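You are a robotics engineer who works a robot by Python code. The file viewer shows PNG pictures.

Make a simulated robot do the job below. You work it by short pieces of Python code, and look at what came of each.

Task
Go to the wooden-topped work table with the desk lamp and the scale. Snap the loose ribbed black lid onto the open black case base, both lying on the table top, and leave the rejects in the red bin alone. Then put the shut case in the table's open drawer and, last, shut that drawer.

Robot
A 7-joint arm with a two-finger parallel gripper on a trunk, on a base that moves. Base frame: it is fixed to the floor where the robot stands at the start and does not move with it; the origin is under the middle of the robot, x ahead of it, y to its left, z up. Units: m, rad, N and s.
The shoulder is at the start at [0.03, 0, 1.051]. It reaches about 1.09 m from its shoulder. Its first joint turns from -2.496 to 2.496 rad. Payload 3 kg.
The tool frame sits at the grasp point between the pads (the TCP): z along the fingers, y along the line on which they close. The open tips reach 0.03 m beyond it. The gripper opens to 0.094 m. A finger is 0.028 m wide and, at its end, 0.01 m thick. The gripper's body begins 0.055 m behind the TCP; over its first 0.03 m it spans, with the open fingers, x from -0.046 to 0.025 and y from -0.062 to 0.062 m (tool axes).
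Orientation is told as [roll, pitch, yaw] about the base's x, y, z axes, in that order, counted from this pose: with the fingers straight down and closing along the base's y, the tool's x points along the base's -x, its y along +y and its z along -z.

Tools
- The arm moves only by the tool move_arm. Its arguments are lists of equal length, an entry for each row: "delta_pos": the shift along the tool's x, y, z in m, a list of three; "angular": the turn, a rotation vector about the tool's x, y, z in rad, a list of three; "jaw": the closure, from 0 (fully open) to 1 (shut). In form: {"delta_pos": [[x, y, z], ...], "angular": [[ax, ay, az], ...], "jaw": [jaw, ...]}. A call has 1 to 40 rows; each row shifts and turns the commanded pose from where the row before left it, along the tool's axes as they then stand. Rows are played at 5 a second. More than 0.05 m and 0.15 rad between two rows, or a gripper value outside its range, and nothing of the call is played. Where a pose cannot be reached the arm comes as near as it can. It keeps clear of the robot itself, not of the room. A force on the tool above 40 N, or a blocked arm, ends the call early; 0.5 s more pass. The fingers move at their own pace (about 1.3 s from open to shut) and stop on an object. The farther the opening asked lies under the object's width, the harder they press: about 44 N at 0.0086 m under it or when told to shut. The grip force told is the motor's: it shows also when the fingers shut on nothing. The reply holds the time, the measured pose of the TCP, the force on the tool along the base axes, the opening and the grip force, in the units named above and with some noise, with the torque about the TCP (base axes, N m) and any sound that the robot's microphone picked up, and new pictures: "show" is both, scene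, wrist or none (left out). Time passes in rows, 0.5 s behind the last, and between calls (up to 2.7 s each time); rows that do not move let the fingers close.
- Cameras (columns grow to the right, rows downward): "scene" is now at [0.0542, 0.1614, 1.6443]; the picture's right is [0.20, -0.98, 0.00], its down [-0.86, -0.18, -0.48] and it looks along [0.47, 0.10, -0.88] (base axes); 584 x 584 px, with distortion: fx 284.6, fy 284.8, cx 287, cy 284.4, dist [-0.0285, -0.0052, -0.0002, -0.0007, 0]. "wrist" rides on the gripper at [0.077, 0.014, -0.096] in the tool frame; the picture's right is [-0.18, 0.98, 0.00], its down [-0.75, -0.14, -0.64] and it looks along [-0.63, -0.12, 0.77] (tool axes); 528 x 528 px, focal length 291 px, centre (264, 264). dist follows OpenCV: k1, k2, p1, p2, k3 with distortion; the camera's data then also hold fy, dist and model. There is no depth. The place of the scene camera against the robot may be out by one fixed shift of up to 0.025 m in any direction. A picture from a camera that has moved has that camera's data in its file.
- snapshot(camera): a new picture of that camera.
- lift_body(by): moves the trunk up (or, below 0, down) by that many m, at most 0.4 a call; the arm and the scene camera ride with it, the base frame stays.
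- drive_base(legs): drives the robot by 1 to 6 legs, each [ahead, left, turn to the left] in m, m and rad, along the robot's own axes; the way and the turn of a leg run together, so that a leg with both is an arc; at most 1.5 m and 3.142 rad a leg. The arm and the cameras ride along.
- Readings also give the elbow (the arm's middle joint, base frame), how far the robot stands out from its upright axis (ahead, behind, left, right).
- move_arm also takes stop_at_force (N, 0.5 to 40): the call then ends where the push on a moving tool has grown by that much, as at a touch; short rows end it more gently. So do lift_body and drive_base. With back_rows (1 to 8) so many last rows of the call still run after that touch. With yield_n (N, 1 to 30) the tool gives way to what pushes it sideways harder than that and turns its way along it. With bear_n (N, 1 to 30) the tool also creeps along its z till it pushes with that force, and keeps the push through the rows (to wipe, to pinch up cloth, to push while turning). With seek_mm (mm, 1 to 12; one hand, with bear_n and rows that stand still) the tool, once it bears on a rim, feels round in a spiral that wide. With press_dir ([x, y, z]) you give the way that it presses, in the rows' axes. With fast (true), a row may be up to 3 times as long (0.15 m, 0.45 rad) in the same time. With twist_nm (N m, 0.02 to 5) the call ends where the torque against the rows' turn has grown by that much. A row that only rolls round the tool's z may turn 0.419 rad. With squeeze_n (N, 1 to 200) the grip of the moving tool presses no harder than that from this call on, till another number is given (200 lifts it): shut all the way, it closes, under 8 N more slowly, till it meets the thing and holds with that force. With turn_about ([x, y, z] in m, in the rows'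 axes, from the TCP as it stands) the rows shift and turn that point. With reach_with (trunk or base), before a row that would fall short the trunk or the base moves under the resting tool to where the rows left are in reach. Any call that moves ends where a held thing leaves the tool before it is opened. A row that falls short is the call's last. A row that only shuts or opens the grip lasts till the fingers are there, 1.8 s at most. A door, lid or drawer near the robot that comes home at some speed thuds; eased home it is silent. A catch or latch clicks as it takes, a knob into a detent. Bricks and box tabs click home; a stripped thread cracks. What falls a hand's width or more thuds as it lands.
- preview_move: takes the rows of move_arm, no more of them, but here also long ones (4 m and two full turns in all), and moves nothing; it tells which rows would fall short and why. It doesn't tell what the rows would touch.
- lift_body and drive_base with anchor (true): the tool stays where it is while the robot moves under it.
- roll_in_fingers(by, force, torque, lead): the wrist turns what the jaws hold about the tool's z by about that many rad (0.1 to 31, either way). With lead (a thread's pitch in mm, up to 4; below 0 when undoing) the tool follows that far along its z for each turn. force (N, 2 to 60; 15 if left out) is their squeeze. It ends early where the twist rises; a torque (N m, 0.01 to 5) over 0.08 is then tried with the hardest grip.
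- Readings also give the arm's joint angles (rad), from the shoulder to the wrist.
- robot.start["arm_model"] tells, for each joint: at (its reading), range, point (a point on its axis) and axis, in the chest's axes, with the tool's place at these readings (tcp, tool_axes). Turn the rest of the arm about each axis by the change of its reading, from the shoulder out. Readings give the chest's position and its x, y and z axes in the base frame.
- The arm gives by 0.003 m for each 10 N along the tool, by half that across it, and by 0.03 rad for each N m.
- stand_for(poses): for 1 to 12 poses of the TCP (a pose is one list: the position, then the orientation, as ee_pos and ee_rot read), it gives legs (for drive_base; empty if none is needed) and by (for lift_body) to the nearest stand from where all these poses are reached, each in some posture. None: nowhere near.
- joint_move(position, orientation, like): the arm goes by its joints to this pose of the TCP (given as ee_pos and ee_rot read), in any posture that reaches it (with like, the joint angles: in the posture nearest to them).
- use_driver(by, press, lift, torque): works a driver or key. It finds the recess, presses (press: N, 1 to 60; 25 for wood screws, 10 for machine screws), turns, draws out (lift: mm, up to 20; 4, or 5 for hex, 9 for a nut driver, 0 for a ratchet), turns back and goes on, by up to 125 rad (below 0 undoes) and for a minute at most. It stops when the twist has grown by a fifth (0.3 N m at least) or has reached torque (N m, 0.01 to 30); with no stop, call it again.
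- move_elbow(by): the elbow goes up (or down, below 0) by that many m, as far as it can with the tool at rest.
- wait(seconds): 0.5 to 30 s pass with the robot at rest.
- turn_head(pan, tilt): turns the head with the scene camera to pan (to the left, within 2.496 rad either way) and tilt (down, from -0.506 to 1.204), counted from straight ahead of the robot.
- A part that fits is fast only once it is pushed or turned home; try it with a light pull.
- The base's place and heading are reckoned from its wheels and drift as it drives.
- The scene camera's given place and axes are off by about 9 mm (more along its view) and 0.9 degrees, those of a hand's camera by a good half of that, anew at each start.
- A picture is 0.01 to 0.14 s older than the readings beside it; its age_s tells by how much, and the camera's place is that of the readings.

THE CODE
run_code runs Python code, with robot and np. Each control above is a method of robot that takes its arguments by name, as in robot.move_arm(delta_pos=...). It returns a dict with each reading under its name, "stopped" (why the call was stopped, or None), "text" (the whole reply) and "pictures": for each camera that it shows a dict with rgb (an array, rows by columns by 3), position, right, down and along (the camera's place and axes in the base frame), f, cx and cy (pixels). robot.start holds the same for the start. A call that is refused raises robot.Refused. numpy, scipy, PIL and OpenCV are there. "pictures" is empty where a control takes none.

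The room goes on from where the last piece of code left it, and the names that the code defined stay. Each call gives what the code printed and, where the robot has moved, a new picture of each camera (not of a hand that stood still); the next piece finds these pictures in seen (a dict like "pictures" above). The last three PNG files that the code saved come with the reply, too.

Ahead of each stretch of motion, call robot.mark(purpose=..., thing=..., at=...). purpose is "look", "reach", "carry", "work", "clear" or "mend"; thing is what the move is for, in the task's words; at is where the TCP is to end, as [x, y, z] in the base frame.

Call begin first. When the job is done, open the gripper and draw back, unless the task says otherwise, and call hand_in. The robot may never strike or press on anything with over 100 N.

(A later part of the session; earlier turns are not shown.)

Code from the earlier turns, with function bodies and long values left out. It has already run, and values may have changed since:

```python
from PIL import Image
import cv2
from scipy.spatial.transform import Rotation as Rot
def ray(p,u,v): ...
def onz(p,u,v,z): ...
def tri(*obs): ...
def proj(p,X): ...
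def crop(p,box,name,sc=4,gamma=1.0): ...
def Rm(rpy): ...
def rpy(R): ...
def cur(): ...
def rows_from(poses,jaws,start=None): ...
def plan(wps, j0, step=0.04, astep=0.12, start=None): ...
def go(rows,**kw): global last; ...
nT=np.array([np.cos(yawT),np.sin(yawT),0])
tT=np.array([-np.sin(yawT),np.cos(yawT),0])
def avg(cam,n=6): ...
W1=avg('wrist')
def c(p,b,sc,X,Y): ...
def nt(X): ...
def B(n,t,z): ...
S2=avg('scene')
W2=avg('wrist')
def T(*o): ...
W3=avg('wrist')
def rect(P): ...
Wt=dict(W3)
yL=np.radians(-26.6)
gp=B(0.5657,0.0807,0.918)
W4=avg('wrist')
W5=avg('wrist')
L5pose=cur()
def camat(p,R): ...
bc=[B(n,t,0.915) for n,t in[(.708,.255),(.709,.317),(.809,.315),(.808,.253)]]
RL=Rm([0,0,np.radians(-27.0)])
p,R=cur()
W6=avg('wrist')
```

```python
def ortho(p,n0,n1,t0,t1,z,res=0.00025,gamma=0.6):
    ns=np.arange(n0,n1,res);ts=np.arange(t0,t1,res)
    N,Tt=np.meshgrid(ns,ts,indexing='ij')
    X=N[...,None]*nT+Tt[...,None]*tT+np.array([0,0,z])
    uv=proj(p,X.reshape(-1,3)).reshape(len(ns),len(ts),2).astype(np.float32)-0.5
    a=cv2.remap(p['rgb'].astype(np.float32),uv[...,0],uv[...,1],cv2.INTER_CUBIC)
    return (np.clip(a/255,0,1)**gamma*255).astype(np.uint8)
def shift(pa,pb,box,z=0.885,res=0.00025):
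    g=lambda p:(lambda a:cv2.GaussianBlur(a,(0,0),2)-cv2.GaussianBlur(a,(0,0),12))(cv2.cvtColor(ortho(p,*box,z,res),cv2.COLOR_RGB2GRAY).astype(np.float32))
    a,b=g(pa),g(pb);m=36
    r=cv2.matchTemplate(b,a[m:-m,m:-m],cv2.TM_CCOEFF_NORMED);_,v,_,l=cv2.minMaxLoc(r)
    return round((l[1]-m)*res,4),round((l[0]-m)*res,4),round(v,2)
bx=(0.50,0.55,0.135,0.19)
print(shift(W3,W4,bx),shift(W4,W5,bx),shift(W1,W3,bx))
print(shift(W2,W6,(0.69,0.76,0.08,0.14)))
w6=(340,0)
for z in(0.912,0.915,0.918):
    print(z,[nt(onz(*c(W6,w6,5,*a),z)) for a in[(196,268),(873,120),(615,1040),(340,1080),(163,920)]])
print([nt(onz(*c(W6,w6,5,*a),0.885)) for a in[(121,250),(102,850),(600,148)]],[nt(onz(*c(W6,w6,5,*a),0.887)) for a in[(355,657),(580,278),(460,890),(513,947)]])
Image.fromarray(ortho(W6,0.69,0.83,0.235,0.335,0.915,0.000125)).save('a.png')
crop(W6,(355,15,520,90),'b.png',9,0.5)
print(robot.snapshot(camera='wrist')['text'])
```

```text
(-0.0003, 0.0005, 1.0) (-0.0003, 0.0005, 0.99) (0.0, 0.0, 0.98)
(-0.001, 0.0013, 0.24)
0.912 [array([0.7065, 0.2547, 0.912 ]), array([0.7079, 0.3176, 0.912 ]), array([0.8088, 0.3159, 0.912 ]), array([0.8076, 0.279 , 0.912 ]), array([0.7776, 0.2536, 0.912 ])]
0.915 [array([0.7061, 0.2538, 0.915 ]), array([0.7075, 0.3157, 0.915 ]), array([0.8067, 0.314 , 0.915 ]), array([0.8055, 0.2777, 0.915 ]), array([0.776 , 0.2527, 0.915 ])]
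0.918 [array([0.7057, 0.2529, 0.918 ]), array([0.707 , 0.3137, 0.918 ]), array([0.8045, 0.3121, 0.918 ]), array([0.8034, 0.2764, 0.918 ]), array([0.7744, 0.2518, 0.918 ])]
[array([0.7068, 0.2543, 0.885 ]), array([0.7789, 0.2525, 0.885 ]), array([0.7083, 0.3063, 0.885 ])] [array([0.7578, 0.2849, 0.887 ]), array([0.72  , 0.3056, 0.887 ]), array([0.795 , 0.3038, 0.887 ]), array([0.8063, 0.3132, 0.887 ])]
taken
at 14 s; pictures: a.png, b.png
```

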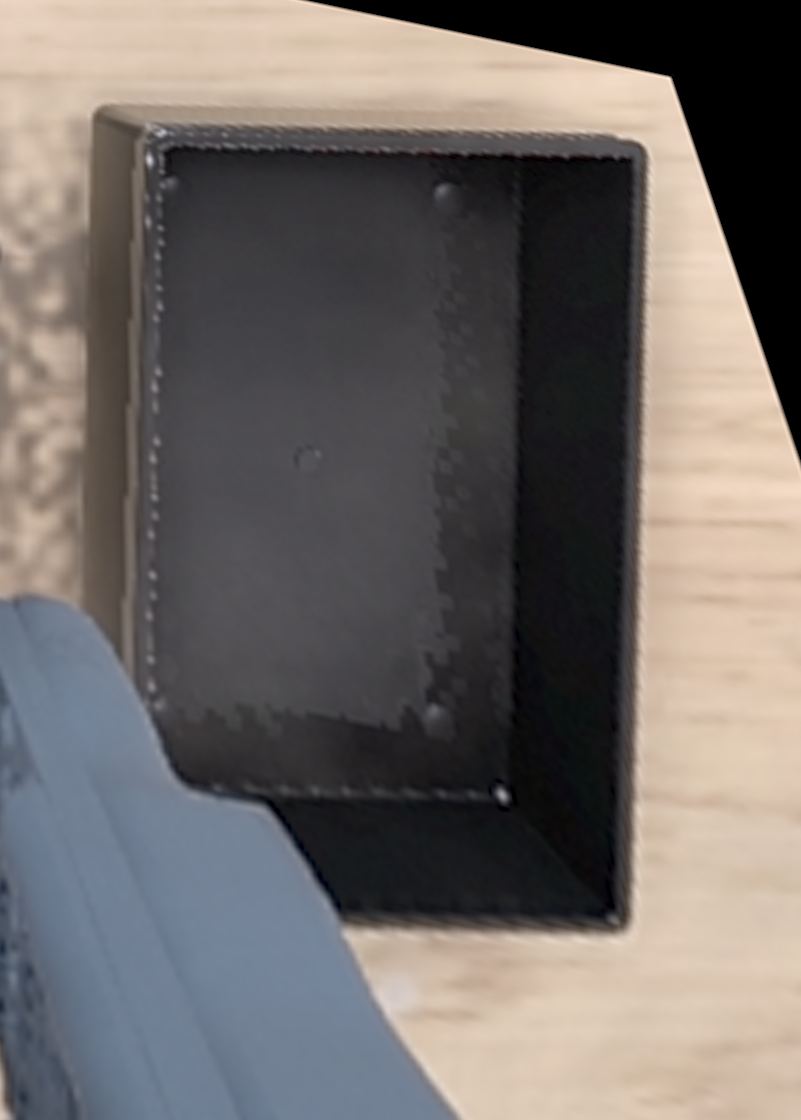

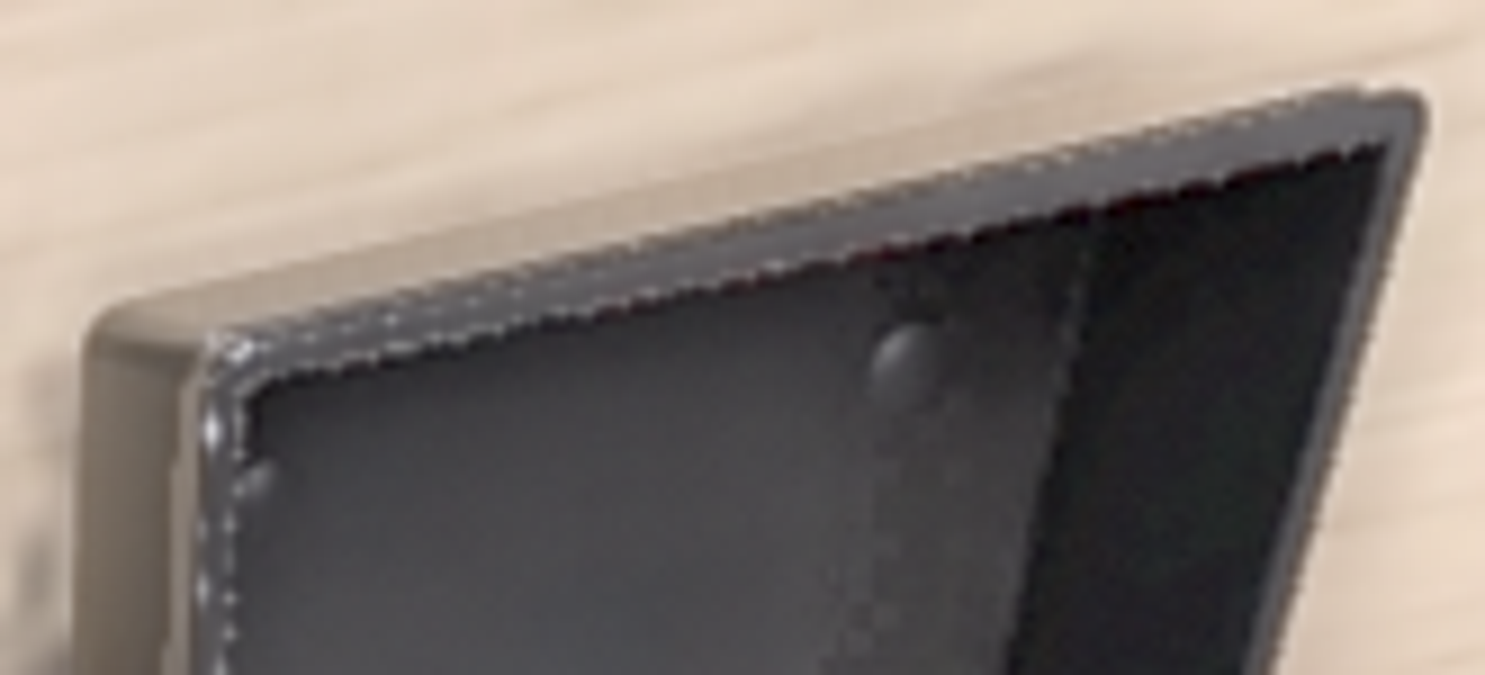

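```python
def edges(p,box,z,spec,res=0.0001):
    im=ortho(p,*box,z,res,1.0).astype(float).mean(2);out={}
    for name,(ax,lo,hi,c0,sgn) in spec.items():
        pts=[]
        for s_ in np.arange(lo,hi,0.0005):
            if ax=='n':
                j=int(round((s_-box[2])/res));i0=int(round((c0-box[0])/res));pr=im[i0-25:i0+26,j];o=box[0]
            else:
                j=int(round((s_-box[0])/res));i0=int(round((c0-box[2])/res));pr=im[j,i0-25:i0+26];o=box[2]
            g=np.gradient(pr)*sgn;k=g.argmax();w=np.clip(g-0.5*g.max(),0,None);w[np.abs(np.arange(51)-k)>10]=0
            pts.append((s_,o+(i0-25+(w*np.arange(51)).sum()/w.sum())*res))
        pts=np.array(pts);m=pts[:,0].mean();a=np.polyfit(pts[:,0]-m,pts[:,1],1)
        out[name]=(m,a[1],np.degrees(a[0])*(1 if ax=='t' else -1));print(name,'at',round(m,4),'=',round(a[1],5),'yaw',round(out[name][2],2),'sd',np.std(pts[:,1]-np.polyval(a,pts[:,0]-m)).round(5))
    return out
edges(W6,(0.69,0.83,0.235,0.335),0.915,{'left':('t',0.712,0.802,0.315,1),'far':('n',0.282,0.311,0.806,1)})
edges(W6,(0.69,0.83,0.235,0.335),0.886,{'rightbottom':('t',0.712,0.775,0.2532,-1),'nearbottom':('n',0.258,0.3,0.7072,-1)})
edges(W5,(0.49,0.63,0.035,0.135),0.905,{'near':('n',0.06,0.115,0.5055,-1),'far':('n',0.058,0.115,0.6115,1)})
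Image.fromarray(ortho(W5,0.49,0.63,0.035,0.135,0.905,0.000125)).save('a.png')
print(rpy(L5pose[1]),nt(L5pose[0]))
def toolfrom(W):
    A=np.stack([W[k] for k in('right','down','along')],1);At=np.stack([Wt[k] for k in('right','down','along')],1)
    U,_,V=np.linalg.svd(A@At.T);R=U@V
    return W['position']-R@Wt['position'],R
for W in(W4,W5,W6):
    p,R=toolfrom(W);print(nt(p),np.degrees(rpy(R)))
```

```text
left at 0.757 = 0.31499 yaw -1.23 sd 7e-05
far at 0.2965 = 0.80645 yaw -1.4 sd 0.00011
rightbottom at 0.7435 = 0.25281 yaw -1.71 sd 0.00066
nearbottom at 0.2788 = 0.70872 yaw -1.69 sd 0.00119
near at 0.0875 = 0.50598 yaw -2.54 sd 0.00047
far at 0.0863 = 0.61263 yaw -1.05 sd 0.0001
[ 0.    -0.001 -0.466] [0.5654 0.0835 0.9176]
[0.5651 0.081  0.9193] [  0.0269  -0.1242 -26.7774]
[0.5658 0.0823 0.918 ] [  0.1006  -0.1237 -26.694 ]
[0.7585 0.1827 0.9964] [ -0.0577  -0.1421 -27.1816]
at 14 s; pictures: a.png
```

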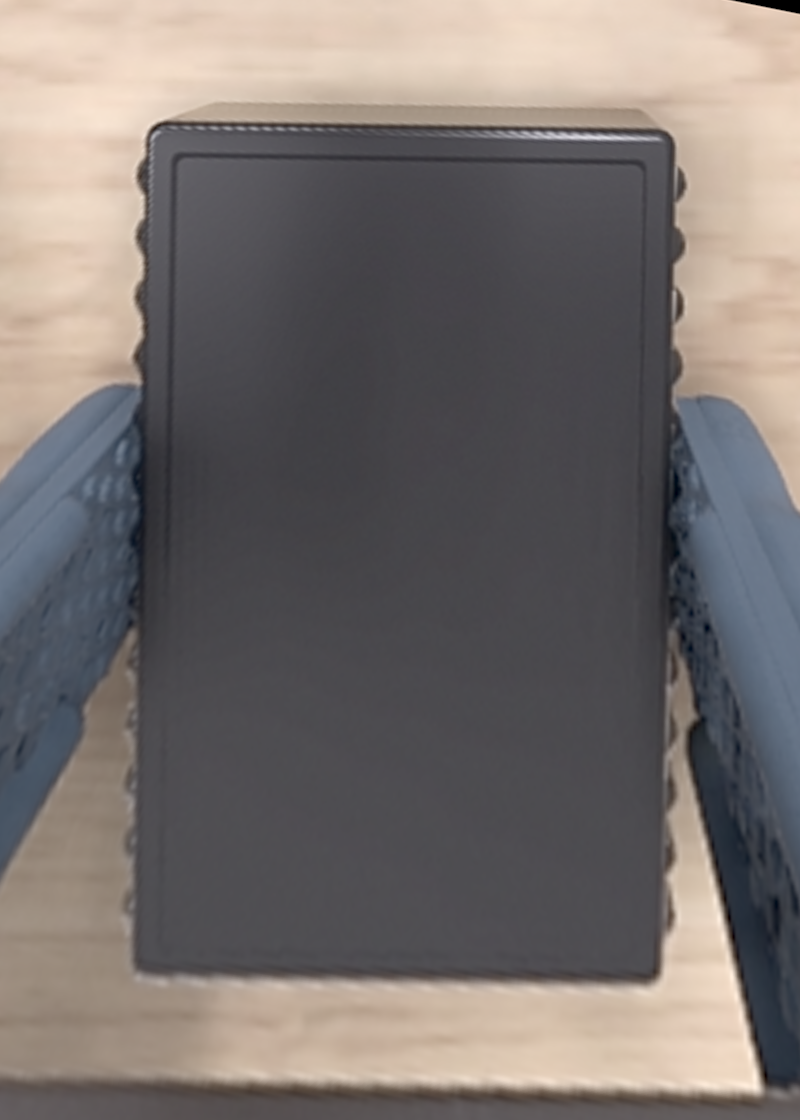

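```python
RB=Rm([0.001,-0.002,np.radians(-26.95)])
tg=B(0.7638,0.2807,0.957)
robot.mark(purpose="carry",thing="ribbed black lid to the case base",at=list(B(0.7638,0.2807,0.948)))
go(plan([(B(0.764,0.25,0.985),RB,1,0.025),(B(0.7638,0.277,0.97),RB,1,0.016),(tg,RB,1,0.007),(tg,RB,1)],1,start=toolfrom(W6)))
W7=avg('wrist',12);p,R=toolfrom(W7);print(nt(p),np.degrees(rpy(R)))
crop(W7,(120,40,370,200),'a.png',5,0.55)
```

```text
time_s: 16.2
ee_pos: [0.8105, -0.0804, 0.953]
ee_rot: [0.002, -0.001, -0.475]
ft_force: [0.3, -0.7, -0.7]
torque: [0.03, -0.01, -0.01]
opening: 0.0688
grip_force: 43.3
joint angles: [-0.559, 0.454, 0.347, 0.084, -0.133, 0.464, 0.374]
elbow: [0.5935, -0.0642, 1.2765]
joints allow a turn about the tool's z of: [2.618, -3.665]
trunk travel left (down, up): [-0.142, 0.248]
robot x, y, heading: [0.1023, -0.1205, 0.003]
stands out: [0.765, 0.298, 0.27, 0.264]
chest position: [0.1056, -0.1199, 1.1348]
chest axes: [[1.0, 0.0009, -0.0033], [-0.0009, 1.0, -0.0013], [0.0033, 0.0013, 1.0]]
head pan, tilt: [0.202, 1.066]
[0.7647 0.2798 0.9538] [ -0.1357  -0.1721 -27.1627]
at 16 s; pictures: scene, wrist, a.png
```

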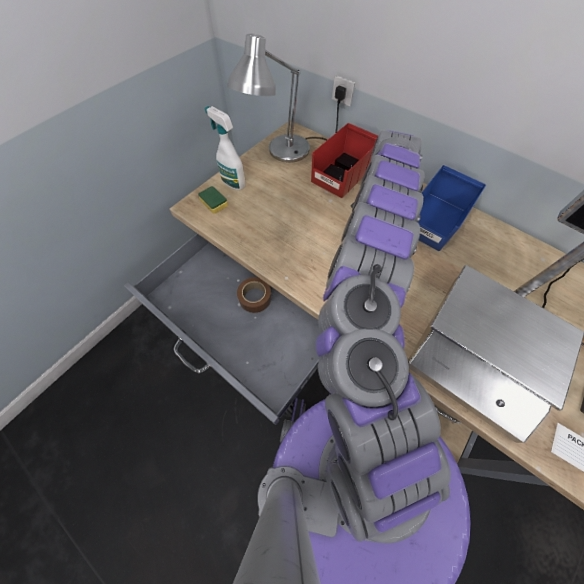

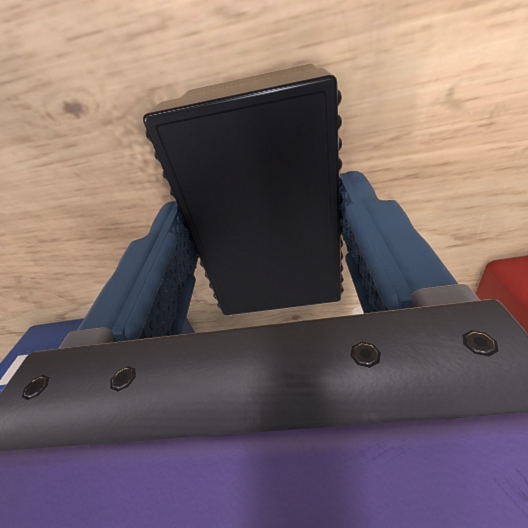

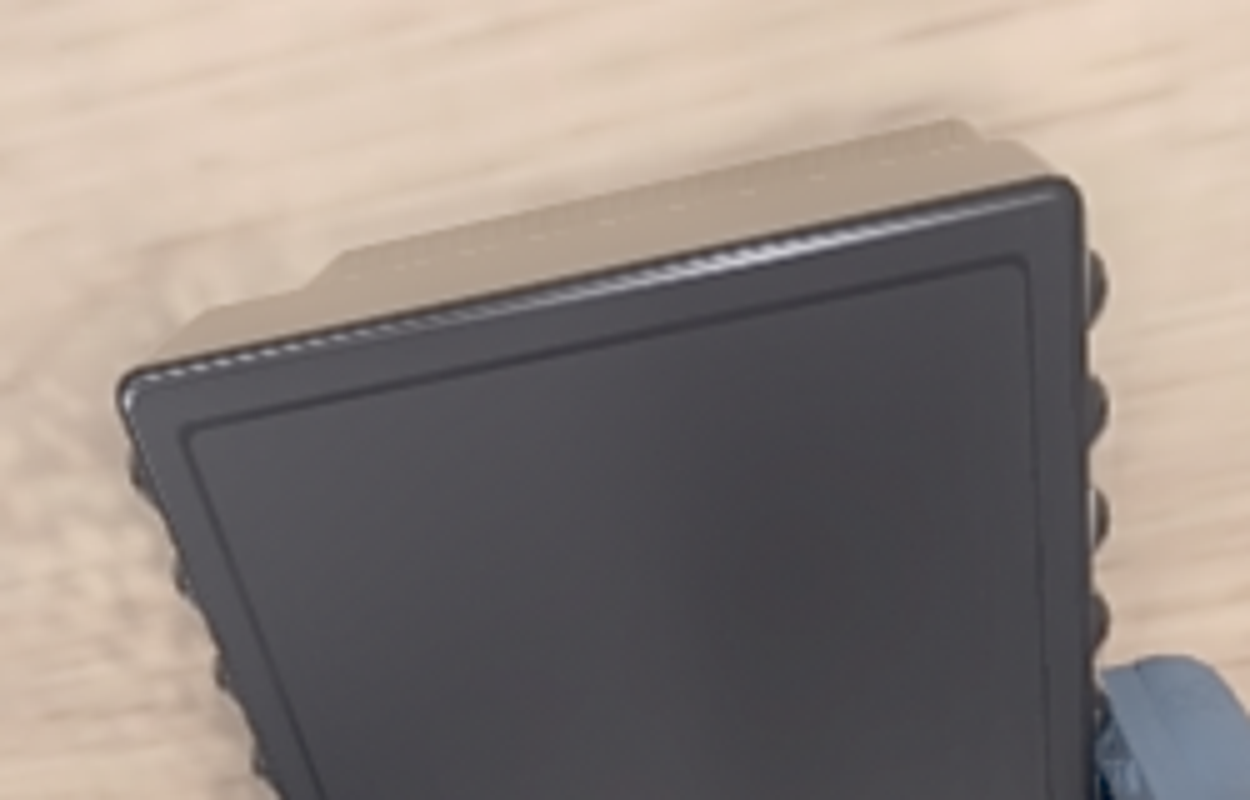

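```python
w7=(120,40);dz=p[2]-0.918
print('base bottom',[nt(onz(*c(W7,w7,5,*a),0.8855)) for a in[(338,252),(958,116)]])
print('lid bottom',[nt(onz(*c(W7,w7,5,*a),0.8855+dz)) for a in[(203,310),(1018,134)]])
lidc=[B(0.49+Y*0.000125,0.035+X*0.000125,0.905) for X,Y in[(147,121),(677,130),(662,983),(133,974)]]
p5,R5=toolfrom(W5);lidt=[R5.T@(x-p5) for x in lidc]
rect([p+R@x for x in lidt]);print([nt(p+R@x) for x in lidt])
print(shift(W6,W7,(0.69,0.715,0.17,0.24)),shift(W6,W7,(0.73,0.78,0.345,0.375)))
Image.fromarray(np.vstack([ortho(W,0.685,0.725,0.18,0.34,0.8855,0.000125,0.9) for W in(W6,W7)])).save('a.png')
```

```text
base bottom [array([0.7065, 0.2554, 0.8855]), array([0.7079, 0.3161, 0.8855])]
lid bottom [array([0.704 , 0.2527, 0.9213]), array([0.7055, 0.3162, 0.9213])]
[0.758  0.2831 0.9408] [0.0663, 0.1066, 0.0661, 0.1066] [62.56, -27.48, -117.44, 152.59]
[array([0.7038, 0.2513, 0.9409]), array([0.7055, 0.3176, 0.9406]), array([0.8121, 0.3148, 0.9407]), array([0.8105, 0.2487, 0.941 ])]
(0.0003, 0.0003, 0.98) (0.0035, 0.0035, 0.16)
at 16 s; pictures: a.png
```

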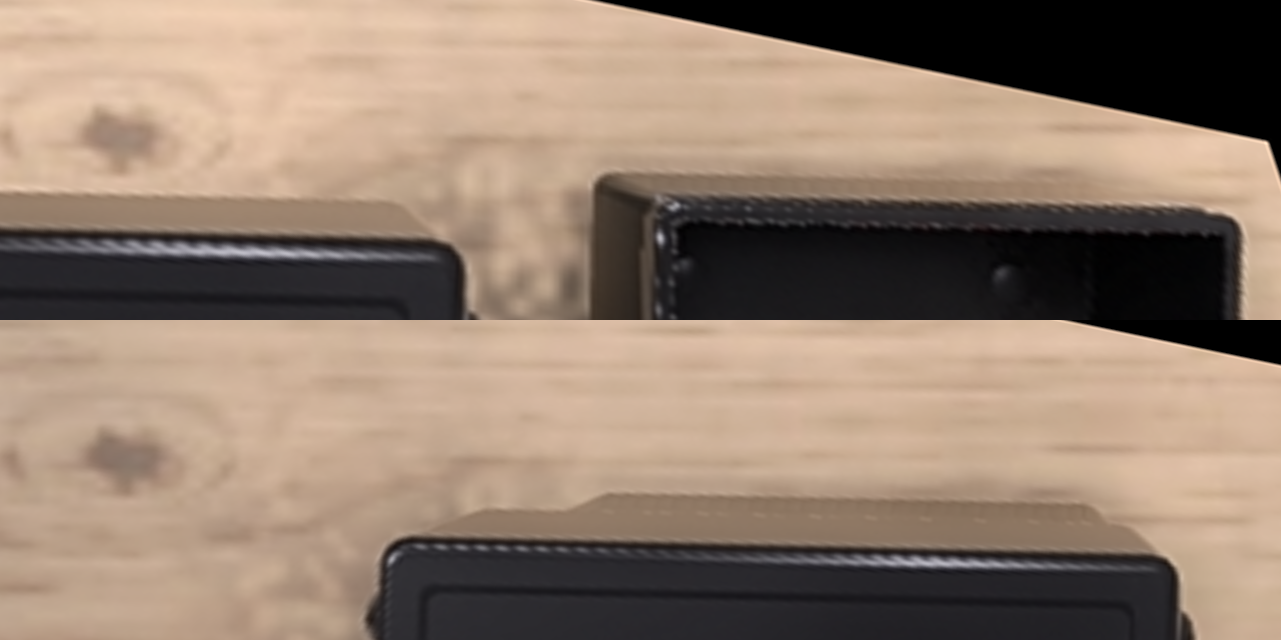

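```python
RB=Rm(np.radians([0.08,-0.12,-26.97]))
robot.mark(purpose="carry",thing="ribbed black lid onto the case base",at=list(B(0.7639,0.281,0.945)))
go(plan([(B(0.7639,0.281,0.9525),RB,1),(B(0.7639,0.281,0.936),RB,1,0.0015)],1,start=(p,R)),stop_at_force=5)
W8=avg('wrist',12);p,R=toolfrom(W8);print(nt(p),np.degrees(rpy(R)))
crop(W8,(120,40,370,200),'a.png',5,0.55)
```

```text
time_s: 18.7
ee_pos: [0.8123, -0.08, 0.9459]
ee_rot: [0.002, 0.0, -0.466]
ft_force: [0.4, 0.7, 2.7]
torque: [0.07, 0.0, -0.04]
opening: 0.0688
grip_force: 44.1
joint angles: [-0.552, 0.461, 0.34, 0.082, -0.117, 0.461, 0.367]
elbow: [0.599, -0.0612, 1.2685]
joints allow a turn about the tool's z of: [2.618, -3.665]
trunk travel left (down, up): [-0.142, 0.248]
robot x, y, heading: [0.1022, -0.1205, 0.003]
stands out: [0.766, 0.298, 0.27, 0.264]
chest position: [0.1052, -0.1201, 1.1348]
chest axes: [[1.0, 0.0008, -0.003], [-0.0009, 1.0, -0.0012], [0.003, 0.0012, 1.0]]
head pan, tilt: [0.202, 1.066]
stopped in row 10: the force on the tool changed by as much as was asked; the commanded pose now lies on the row's line, as far along as the tool got
[0.7645 0.2819 0.9466] [ -0.0195   0.0152 -26.6922]
at 19 s; pictures: scene, wrist, a.png
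```

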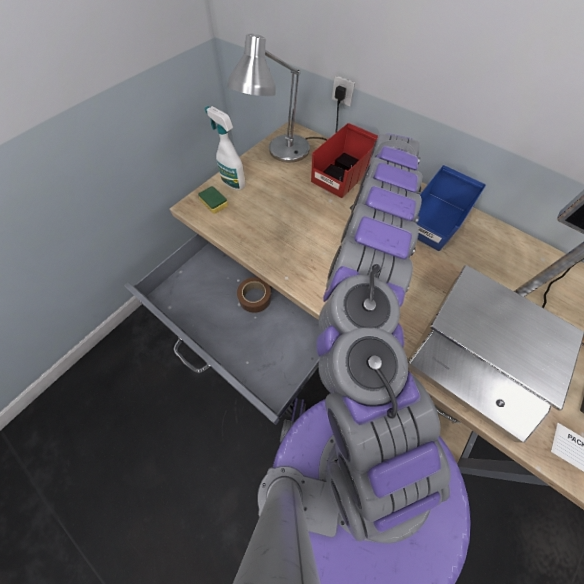

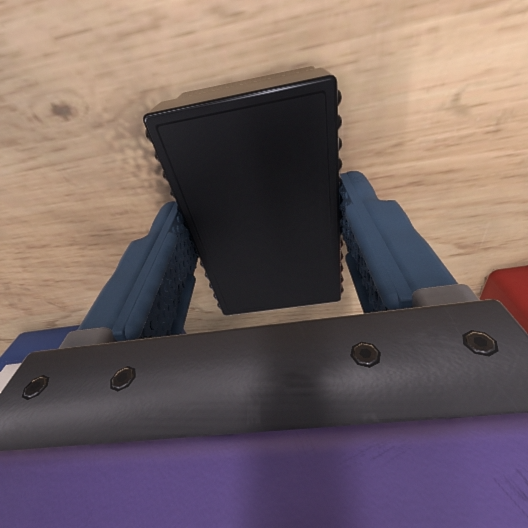

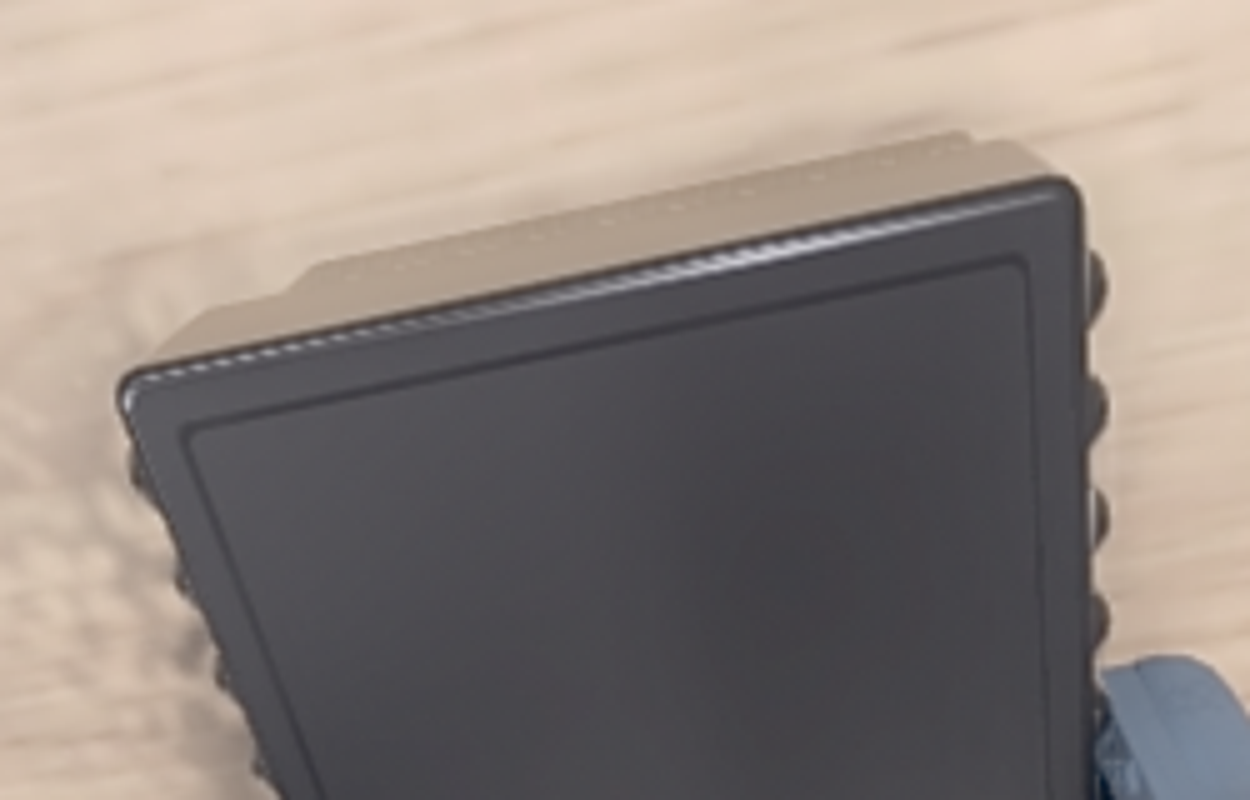

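```python
dz=p[2]-0.918
print('base bottom',[nt(onz(*c(W8,w7,5,*a),0.8855)) for a in[(315,263),(962,127)]])
print('lid bottom',[nt(onz(*c(W8,w7,5,*a),0.8855+dz)) for a in[(203,310),(1018,134)]])
rect([p+R@x for x in lidt])
print(shift(W7,W8,(0.69,0.715,0.17,0.23)))
def enh(a):
    a=a.astype(float);lo,hi=np.percentile(a[a.mean(2)>90],[1,99.5]);return (np.clip((a-lo)/(hi-lo),0,1)*255).astype(np.uint8)
Image.fromarray(np.vstack([enh(ortho(W,0.695,0.72,0.22,0.34,0.8855,0.0001,1)) for W in(W6,W7,W8)])).save('a.png')
```

```text
base bottom [array([0.7059, 0.2565, 0.8855]), array([0.7072, 0.3173, 0.8855])]
lid bottom [array([0.7039, 0.2544, 0.9141]), array([0.7049, 0.318 , 0.9141])]
[0.7577 0.2852 0.9337] [0.0663, 0.1066, 0.0661, 0.1066] [63.03, -27.01, -116.97, 153.06]
(-0.0008, 0.0, 1.0)
at 19 s; pictures: a.png
```

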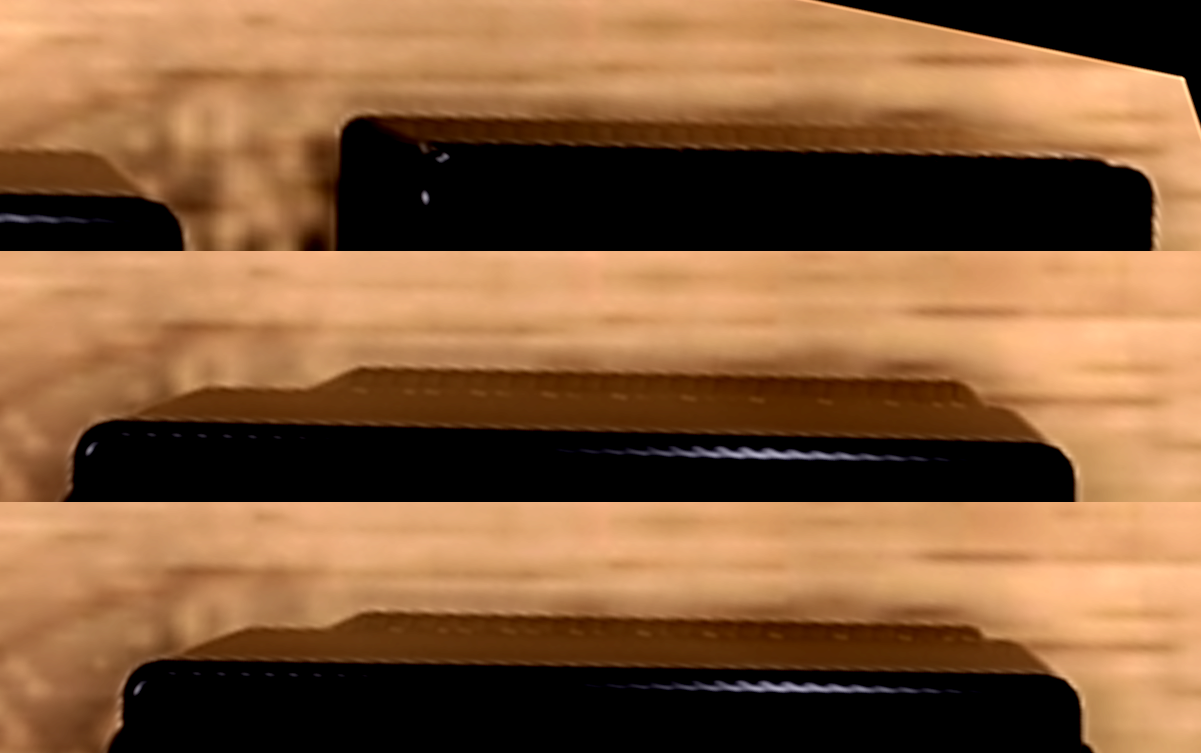

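```python
robot.mark(purpose="work",thing="press the lid onto the case base",at=list(p-[0,0,0.006]))
still=lambda n,j:dict(delta_pos=[[0,0,0]]*n,angular=[[0,0,0]]*n,jaw=[j]*n)
go(still(8,1.0),bear_n=28)
W9=avg('wrist',12);p,R=toolfrom(W9);print(nt(p),np.degrees(rpy(R)))
crop(W9,(120,40,370,200),'a.png',5,0.55)
```

```text
time_s: 20.6
ee_pos: [0.8107, -0.0805, 0.9288]
ee_rot: [0.003, -0.02, -0.467]
ft_force: [-4.0, 0.4, 13.5]
mean force: [-0.78, -0.48, 13.74]
torque: [-0.33, -0.32, -0.08]
opening: 0.0688
grip_force: 43.6
joint angles: [-0.553, 0.468, 0.342, 0.091, -0.112, 0.44, 0.368]
elbow: [0.5958, -0.061, 1.2572]
joints allow a turn about the tool's z of: [2.618, -3.665]
trunk travel left (down, up): [-0.142, 0.248]
robot x, y, heading: [0.1025, -0.1205, 0.005]
stands out: [0.762, 0.298, 0.27, 0.264]
chest position: [0.1047, -0.1195, 1.1363]
chest axes: [[1.0, 0.0009, -0.0012], [-0.0009, 1.0, -0.0013], [0.0012, 0.0013, 1.0]]
head pan, tilt: [0.202, 1.066]
heard: snap
[0.763  0.2825 0.9278] [  0.0765  -0.9637 -26.6706]
at 21 s; pictures: scene, wrist, a.png
```

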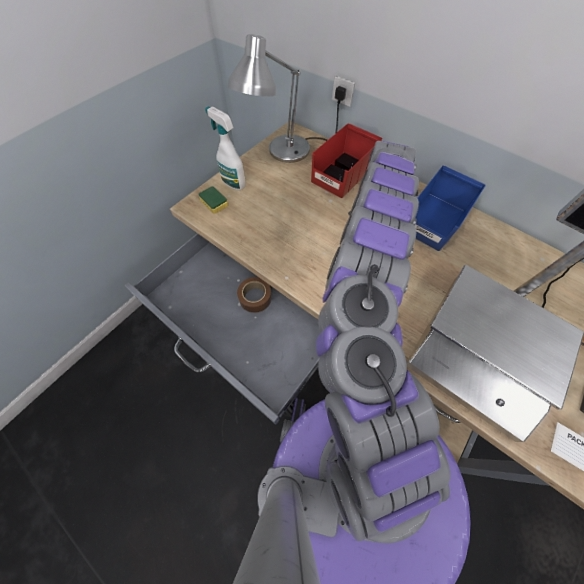

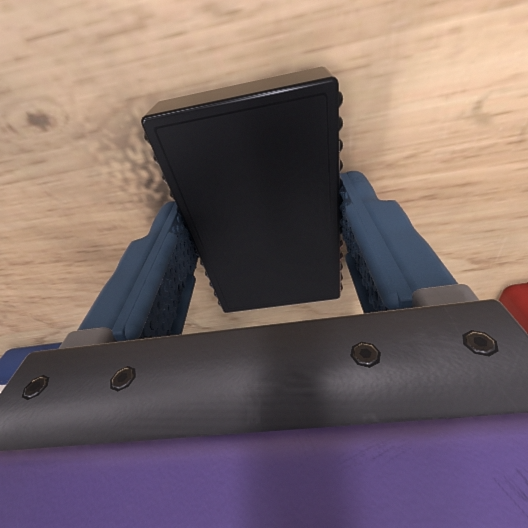

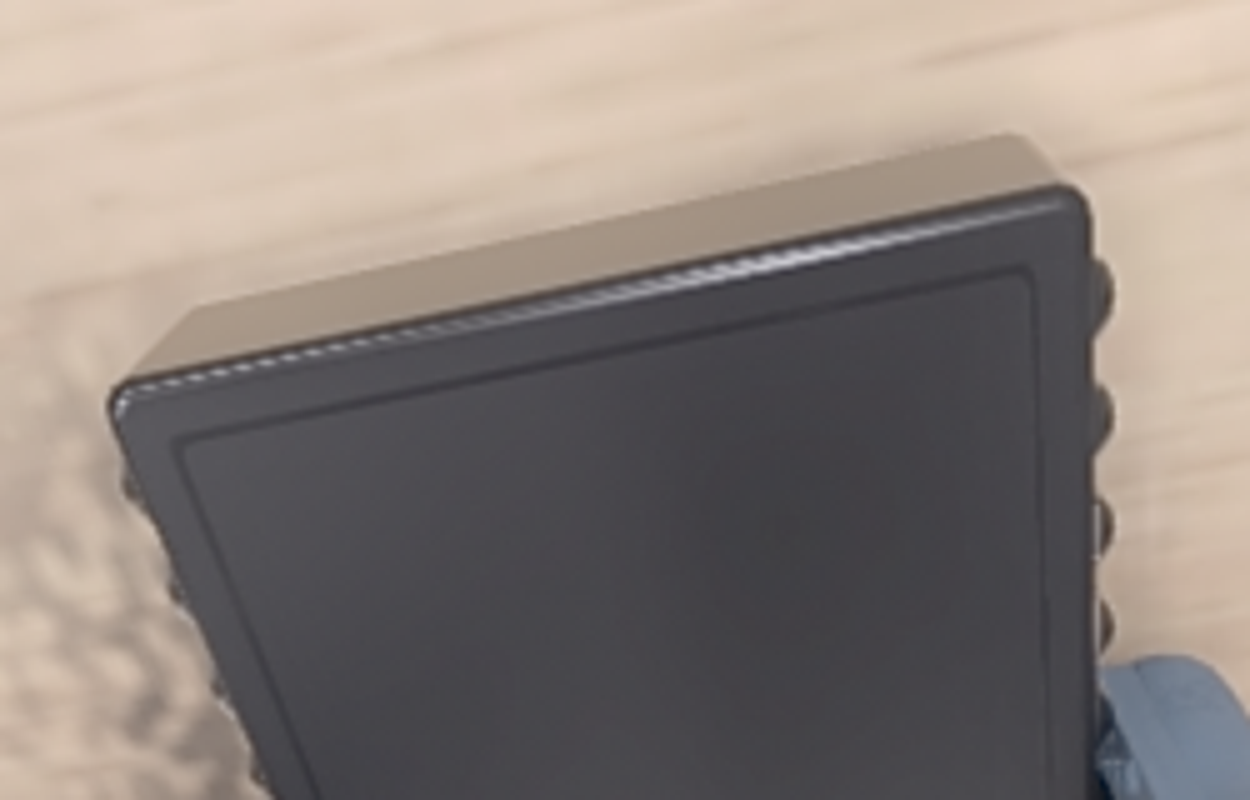

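```python
from scipy.optimize import least_squares
crop(W9,(100,60,430,330),'a.png',4,0.55)
Image.fromarray(ortho(W9,0.69,0.83,0.235,0.335,0.916,0.000125)).save('b.png')
```

```text
at 21 s; pictures: a.png, b.png
```

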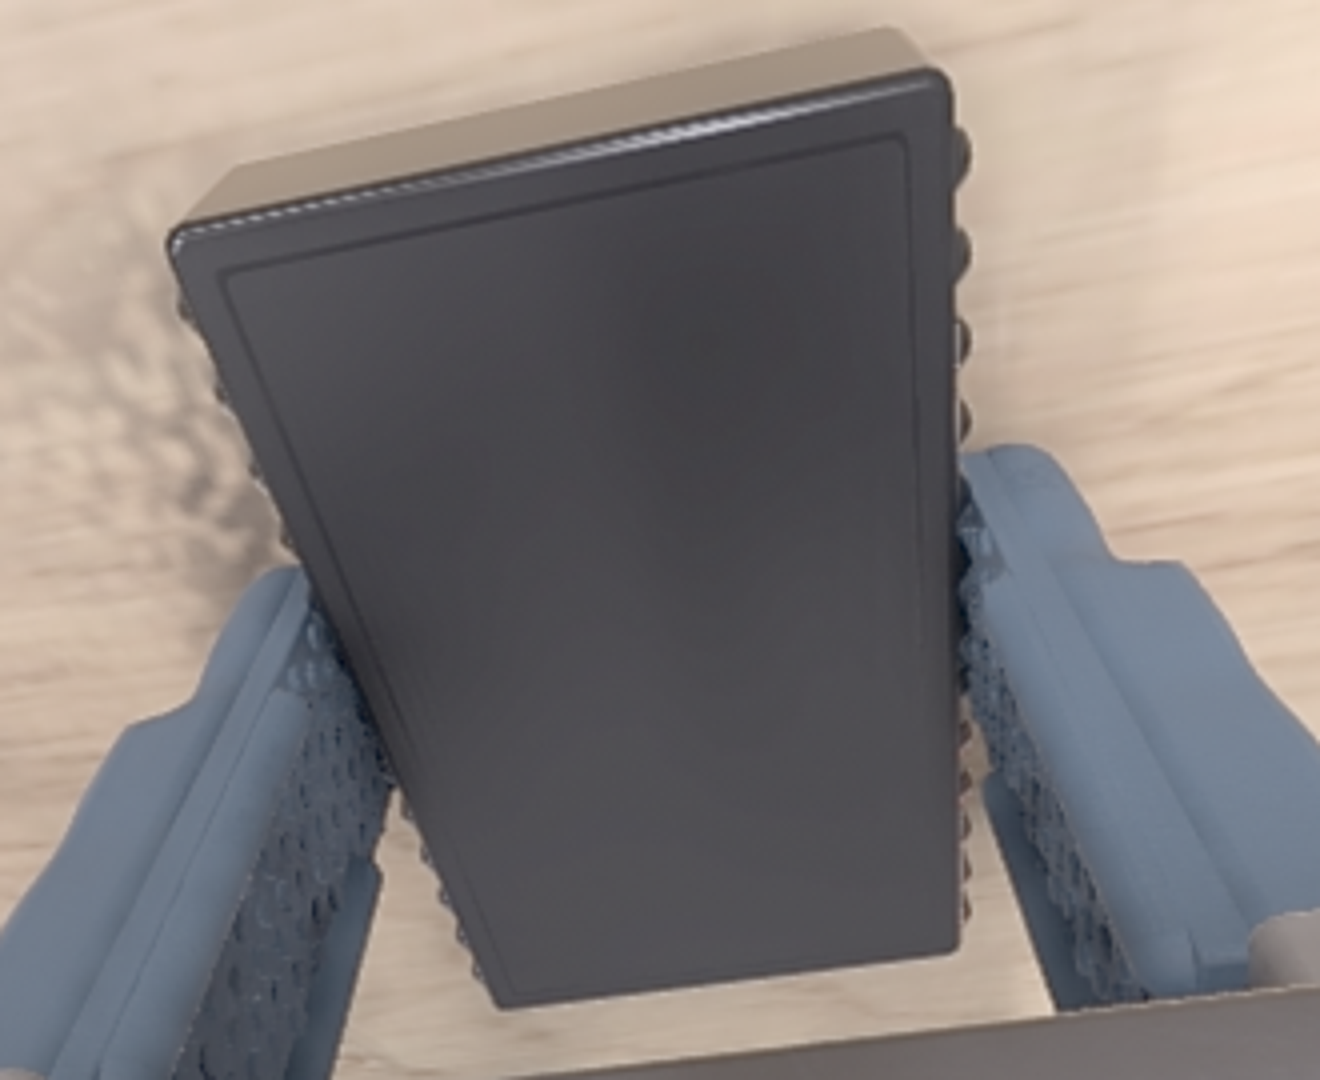

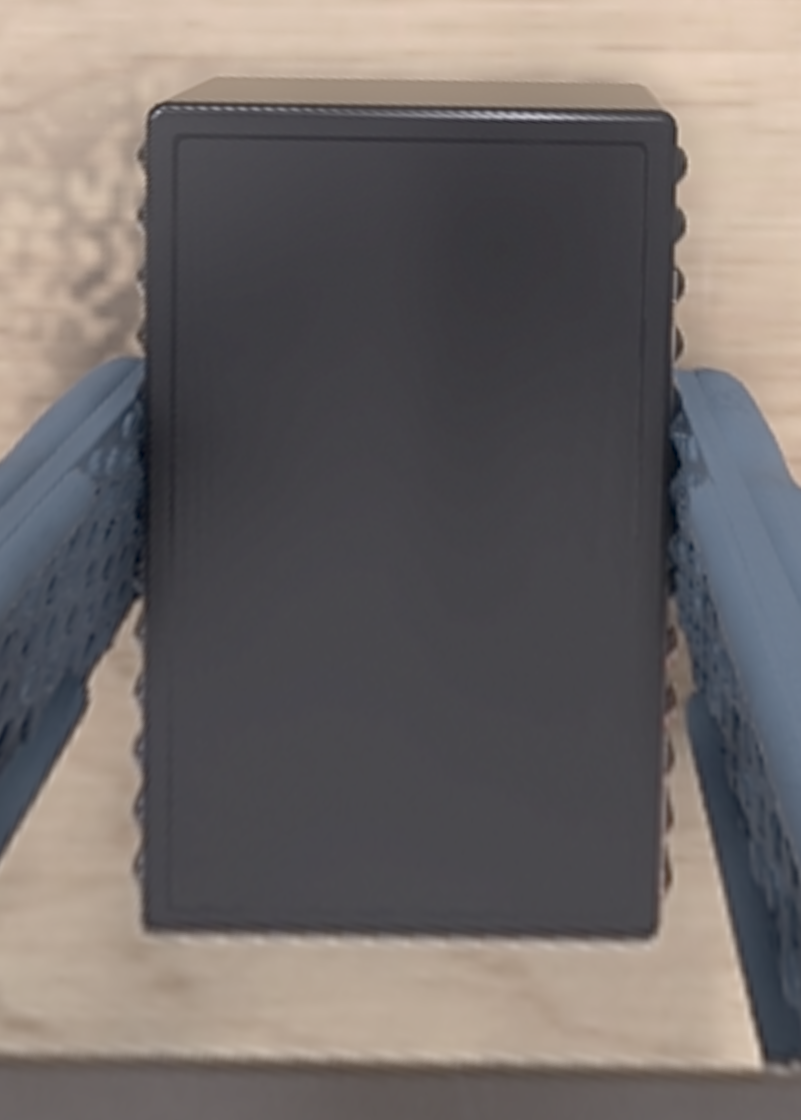

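```python
def gray(W):
    a=W['rgb'].astype(np.float32).mean(2);return cv2.GaussianBlur(a,(0,0),1.2)/cv2.GaussianBlur(a,(0,0),7)
def mod(W,x):
    q=dict(W);Q=Rot.from_rotvec(x[3:]).as_matrix();q['position']=W['position']+x[:3]
    for k in('right','down','along'):q[k]=Q@W[k]
    return q
def fitpose(Wref,W,z=0.8855):
    mask=np.zeros((528,528),np.uint8)
    cv2.fillPoly(mask,[np.array([(5,5),(523,5),(523,240),(470,240),(380,150),(355,45),(120,95),(140,195),(60,300),(5,300)])],1)
    def ok(Wx,X):
        uv=proj(Wx,X).astype(int);return all(0<=u<528 and 0<=v<528 and mask[v,u] for u,v in uv)
    Xs=[];U=[];res=0.00025
    g=lambda p,box:(lambda a:cv2.GaussianBlur(a,(0,0),2)-cv2.GaussianBlur(a,(0,0),10))(ortho(p,*box,z,res).astype(np.float32).mean(2))
    for n in np.arange(0.685,0.85,0.01):
        for t in np.arange(0.16,0.43,0.012):
            box=(n-.011,n+.011,t-.014,t+.014);cs=[B(a,b,z) for a in(n-.007,n+.007) for b in(t-.01,t+.01)]
            if not(ok(Wref,cs) and ok(W,cs)):continue
            a,b=g(Wref,box),g(W,box);m=18
            r=cv2.matchTemplate(b,a[m:-m,m:-m],cv2.TM_CCOEFF_NORMED);_,v,_,l=cv2.minMaxLoc(r)
            if v<0.85:continue
            Xs.append(B(n,t,z));U.append(proj(W,B(n+(l[1]-m)*res,t+(l[0]-m)*res,z))[0])
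    Xs=np.array(Xs);U=np.array(U)
    f=least_squares(lambda x:(proj(mod(W,x),Xs)-U).ravel(),np.zeros(6),loss='soft_l1',f_scale=0.4,x_scale=0.001)
    print(len(Xs),nt(f.x[:3]),np.degrees(nt(f.x[3:])),np.median(np.abs(f.fun)));return mod(W,f.x)
def lidpose(W,px):
    M=np.array([[-.0533,-.0331,0],[-.0533,.0331,0],[.0533,.0331,0],[.0533,-.0331,0]])
    F=lambda x:x[:3]+Rot.from_euler('xyz',x[3:]).apply(M)
    f=least_squares(lambda x:(proj(W,F(x))-px).ravel(),np.r_[toolfrom(W)[0],0,0,-0.47]);print(nt(f.x[:3]),np.degrees(f.x[3:]),F(f.x)[:,2],np.abs(f.fun).max())
px9=proj(W9,[B(0.69+Y*0.000125,0.235+X*0.000125,0.916) for X,Y in[(148,100),(679,110),(659,938),(142,930)]])
px5=proj(W5,lidc)
W8f=fitpose(W7,W8);W9f=fitpose(W7,W9)
lidpose(W8f,px5);lidpose(W9,px9);lidpose(W9f,px9)
```

```text
62 [ 0.0004 -0.0009 -0.0015] [-0.0456 -0.1207  0.035 ] 0.14277847073969951
42 [ 0.0013 -0.0015 -0.0002] [-0.0232 -0.1991  0.0007] 0.0827550199927316
[0.7583 0.2843 0.9324] [ -0.1613   0.0444 -26.9393] [0.9325 0.9323 0.9322 0.9324] 0.08507863190882858
[0.7564 0.2857 0.9149] [ -0.1305   1.4998 -27.0793] [0.9163 0.9162 0.9134 0.9136] 0.0895685605454446
[0.758  0.2842 0.9149] [ -0.1499   1.3002 -27.079 ] [0.9162 0.9161 0.9136 0.9138] 0.08956856181629291
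at 21 s; pictures: none, as the robot has not moved
```

```python
robot.mark(purpose="work",thing="press the lid home on the case base",at=list(p-[0,0,0.002]))
r=still(8,1.0);r['angular']=[[0,-0.012,0]]*3+[[0,0,0]]*5
go(r,bear_n=27,turn_about=[0,0,0.038])
W10=avg('wrist',12);p,R=toolfrom(W10);print(nt(p),np.degrees(rpy(R)))
W10f=fitpose(W7,W10)
Image.fromarray(ortho(W10f,0.69,0.83,0.235,0.335,0.914,0.000125)).save('b.png')
```

```text
time_s: 22.4
ee_pos: [0.8111, -0.0793, 0.9263]
ee_rot: [0.006, -0.037, -0.466]
ft_force: [-1.5, -0.3, 26.1]
mean force: [-1.23, 0.23, 26.69]
torque: [-0.09, 0.3, 0.02]
opening: 0.0688
grip_force: 43.8
joint angles: [-0.559, 0.466, 0.344, 0.096, -0.122, 0.429, 0.375]
elbow: [0.5979, -0.0593, 1.2572]
joints allow a turn about the tool's z of: [2.618, -3.665]
trunk travel left (down, up): [-0.142, 0.248]
robot x, y, heading: [0.1022, -0.1205, 0.005]
stands out: [0.759, 0.299, 0.27, 0.264]
chest position: [0.1019, -0.1204, 1.1353]
chest axes: [[1.0, 0.0009, 0.0002], [-0.0009, 1.0, -0.0011], [-0.0002, 0.0011, 1.0]]
head pan, tilt: [0.202, 1.066]
[0.7635 0.2824 0.9269] [  0.1947  -2.0235 -26.6875]
37 [ 0.0015 -0.0009 -0.0002] [-0.0728 -0.1898 -0.0927] 0.085002760184679
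at 22 s; pictures: scene, wrist, b.png
```

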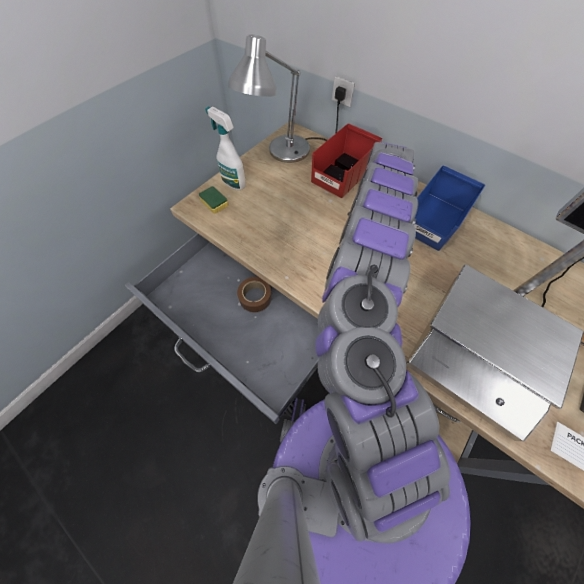

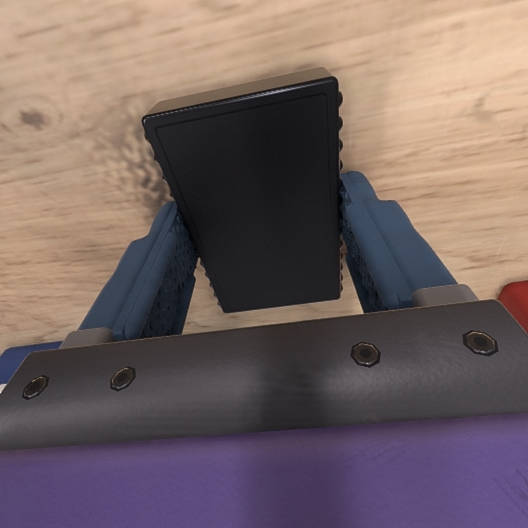

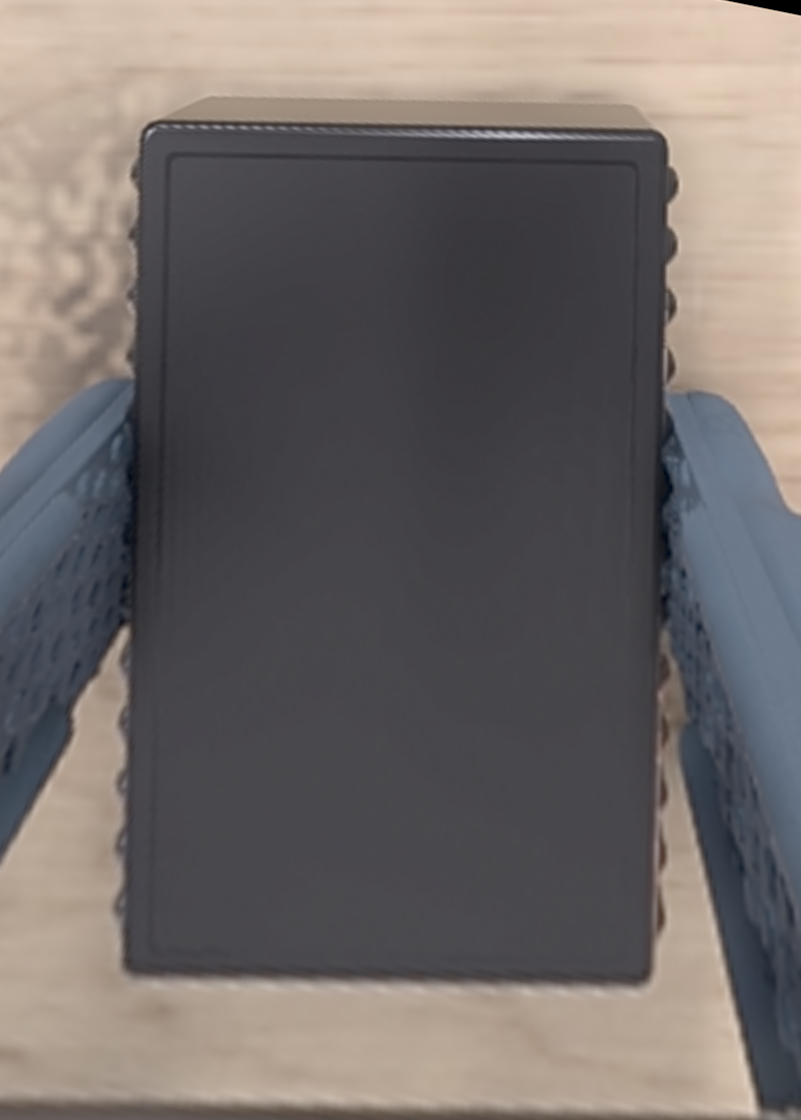

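```python
RC=R.copy();pC=p.copy()
robot.mark(purpose="carry",thing="shut case, lifted by its lid as a check",at=list(p+B(-0.012,0,0.055)))
go(plan([(p+B(0,0,0.024),R,1,0.008),(p+B(-0.012,0,0.062),R,1,0.014)],1,start=(p,R)))
W11=avg('wrist',8);p,R=toolfrom(W11);print(nt(p),np.degrees(rpy(R)))
crop(W11,(120,20,370,200),'a.png',5,0.55)
```

```text
time_s: 24.9
ee_pos: [0.801, -0.0752, 0.9763]
ee_rot: [0.006, -0.036, -0.466]
ft_force: [1.4, 0.3, -0.3]
torque: [0.01, 0.01, 0.04]
opening: 0.0688
grip_force: 43.5
joint angles: [-0.585, 0.408, 0.361, 0.127, -0.241, 0.431, 0.419]
elbow: [0.5801, -0.0604, 1.3086]
joints allow a turn about the tool's z of: [2.618, -3.491]
trunk travel left (down, up): [-0.142, 0.248]
robot x, y, heading: [0.1023, -0.1205, 0.003]
stands out: [0.746, 0.298, 0.27, 0.264]
chest position: [0.1059, -0.1194, 1.1348]
chest axes: [[1.0, 0.0009, -0.0032], [-0.0009, 1.0, -0.0013], [0.0032, 0.0013, 1.0]]
head pan, tilt: [0.202, 1.066]
[0.7522 0.2815 0.9762] [  0.2478  -1.9448 -26.7272]
at 25 s; pictures: scene, wrist, a.png
```

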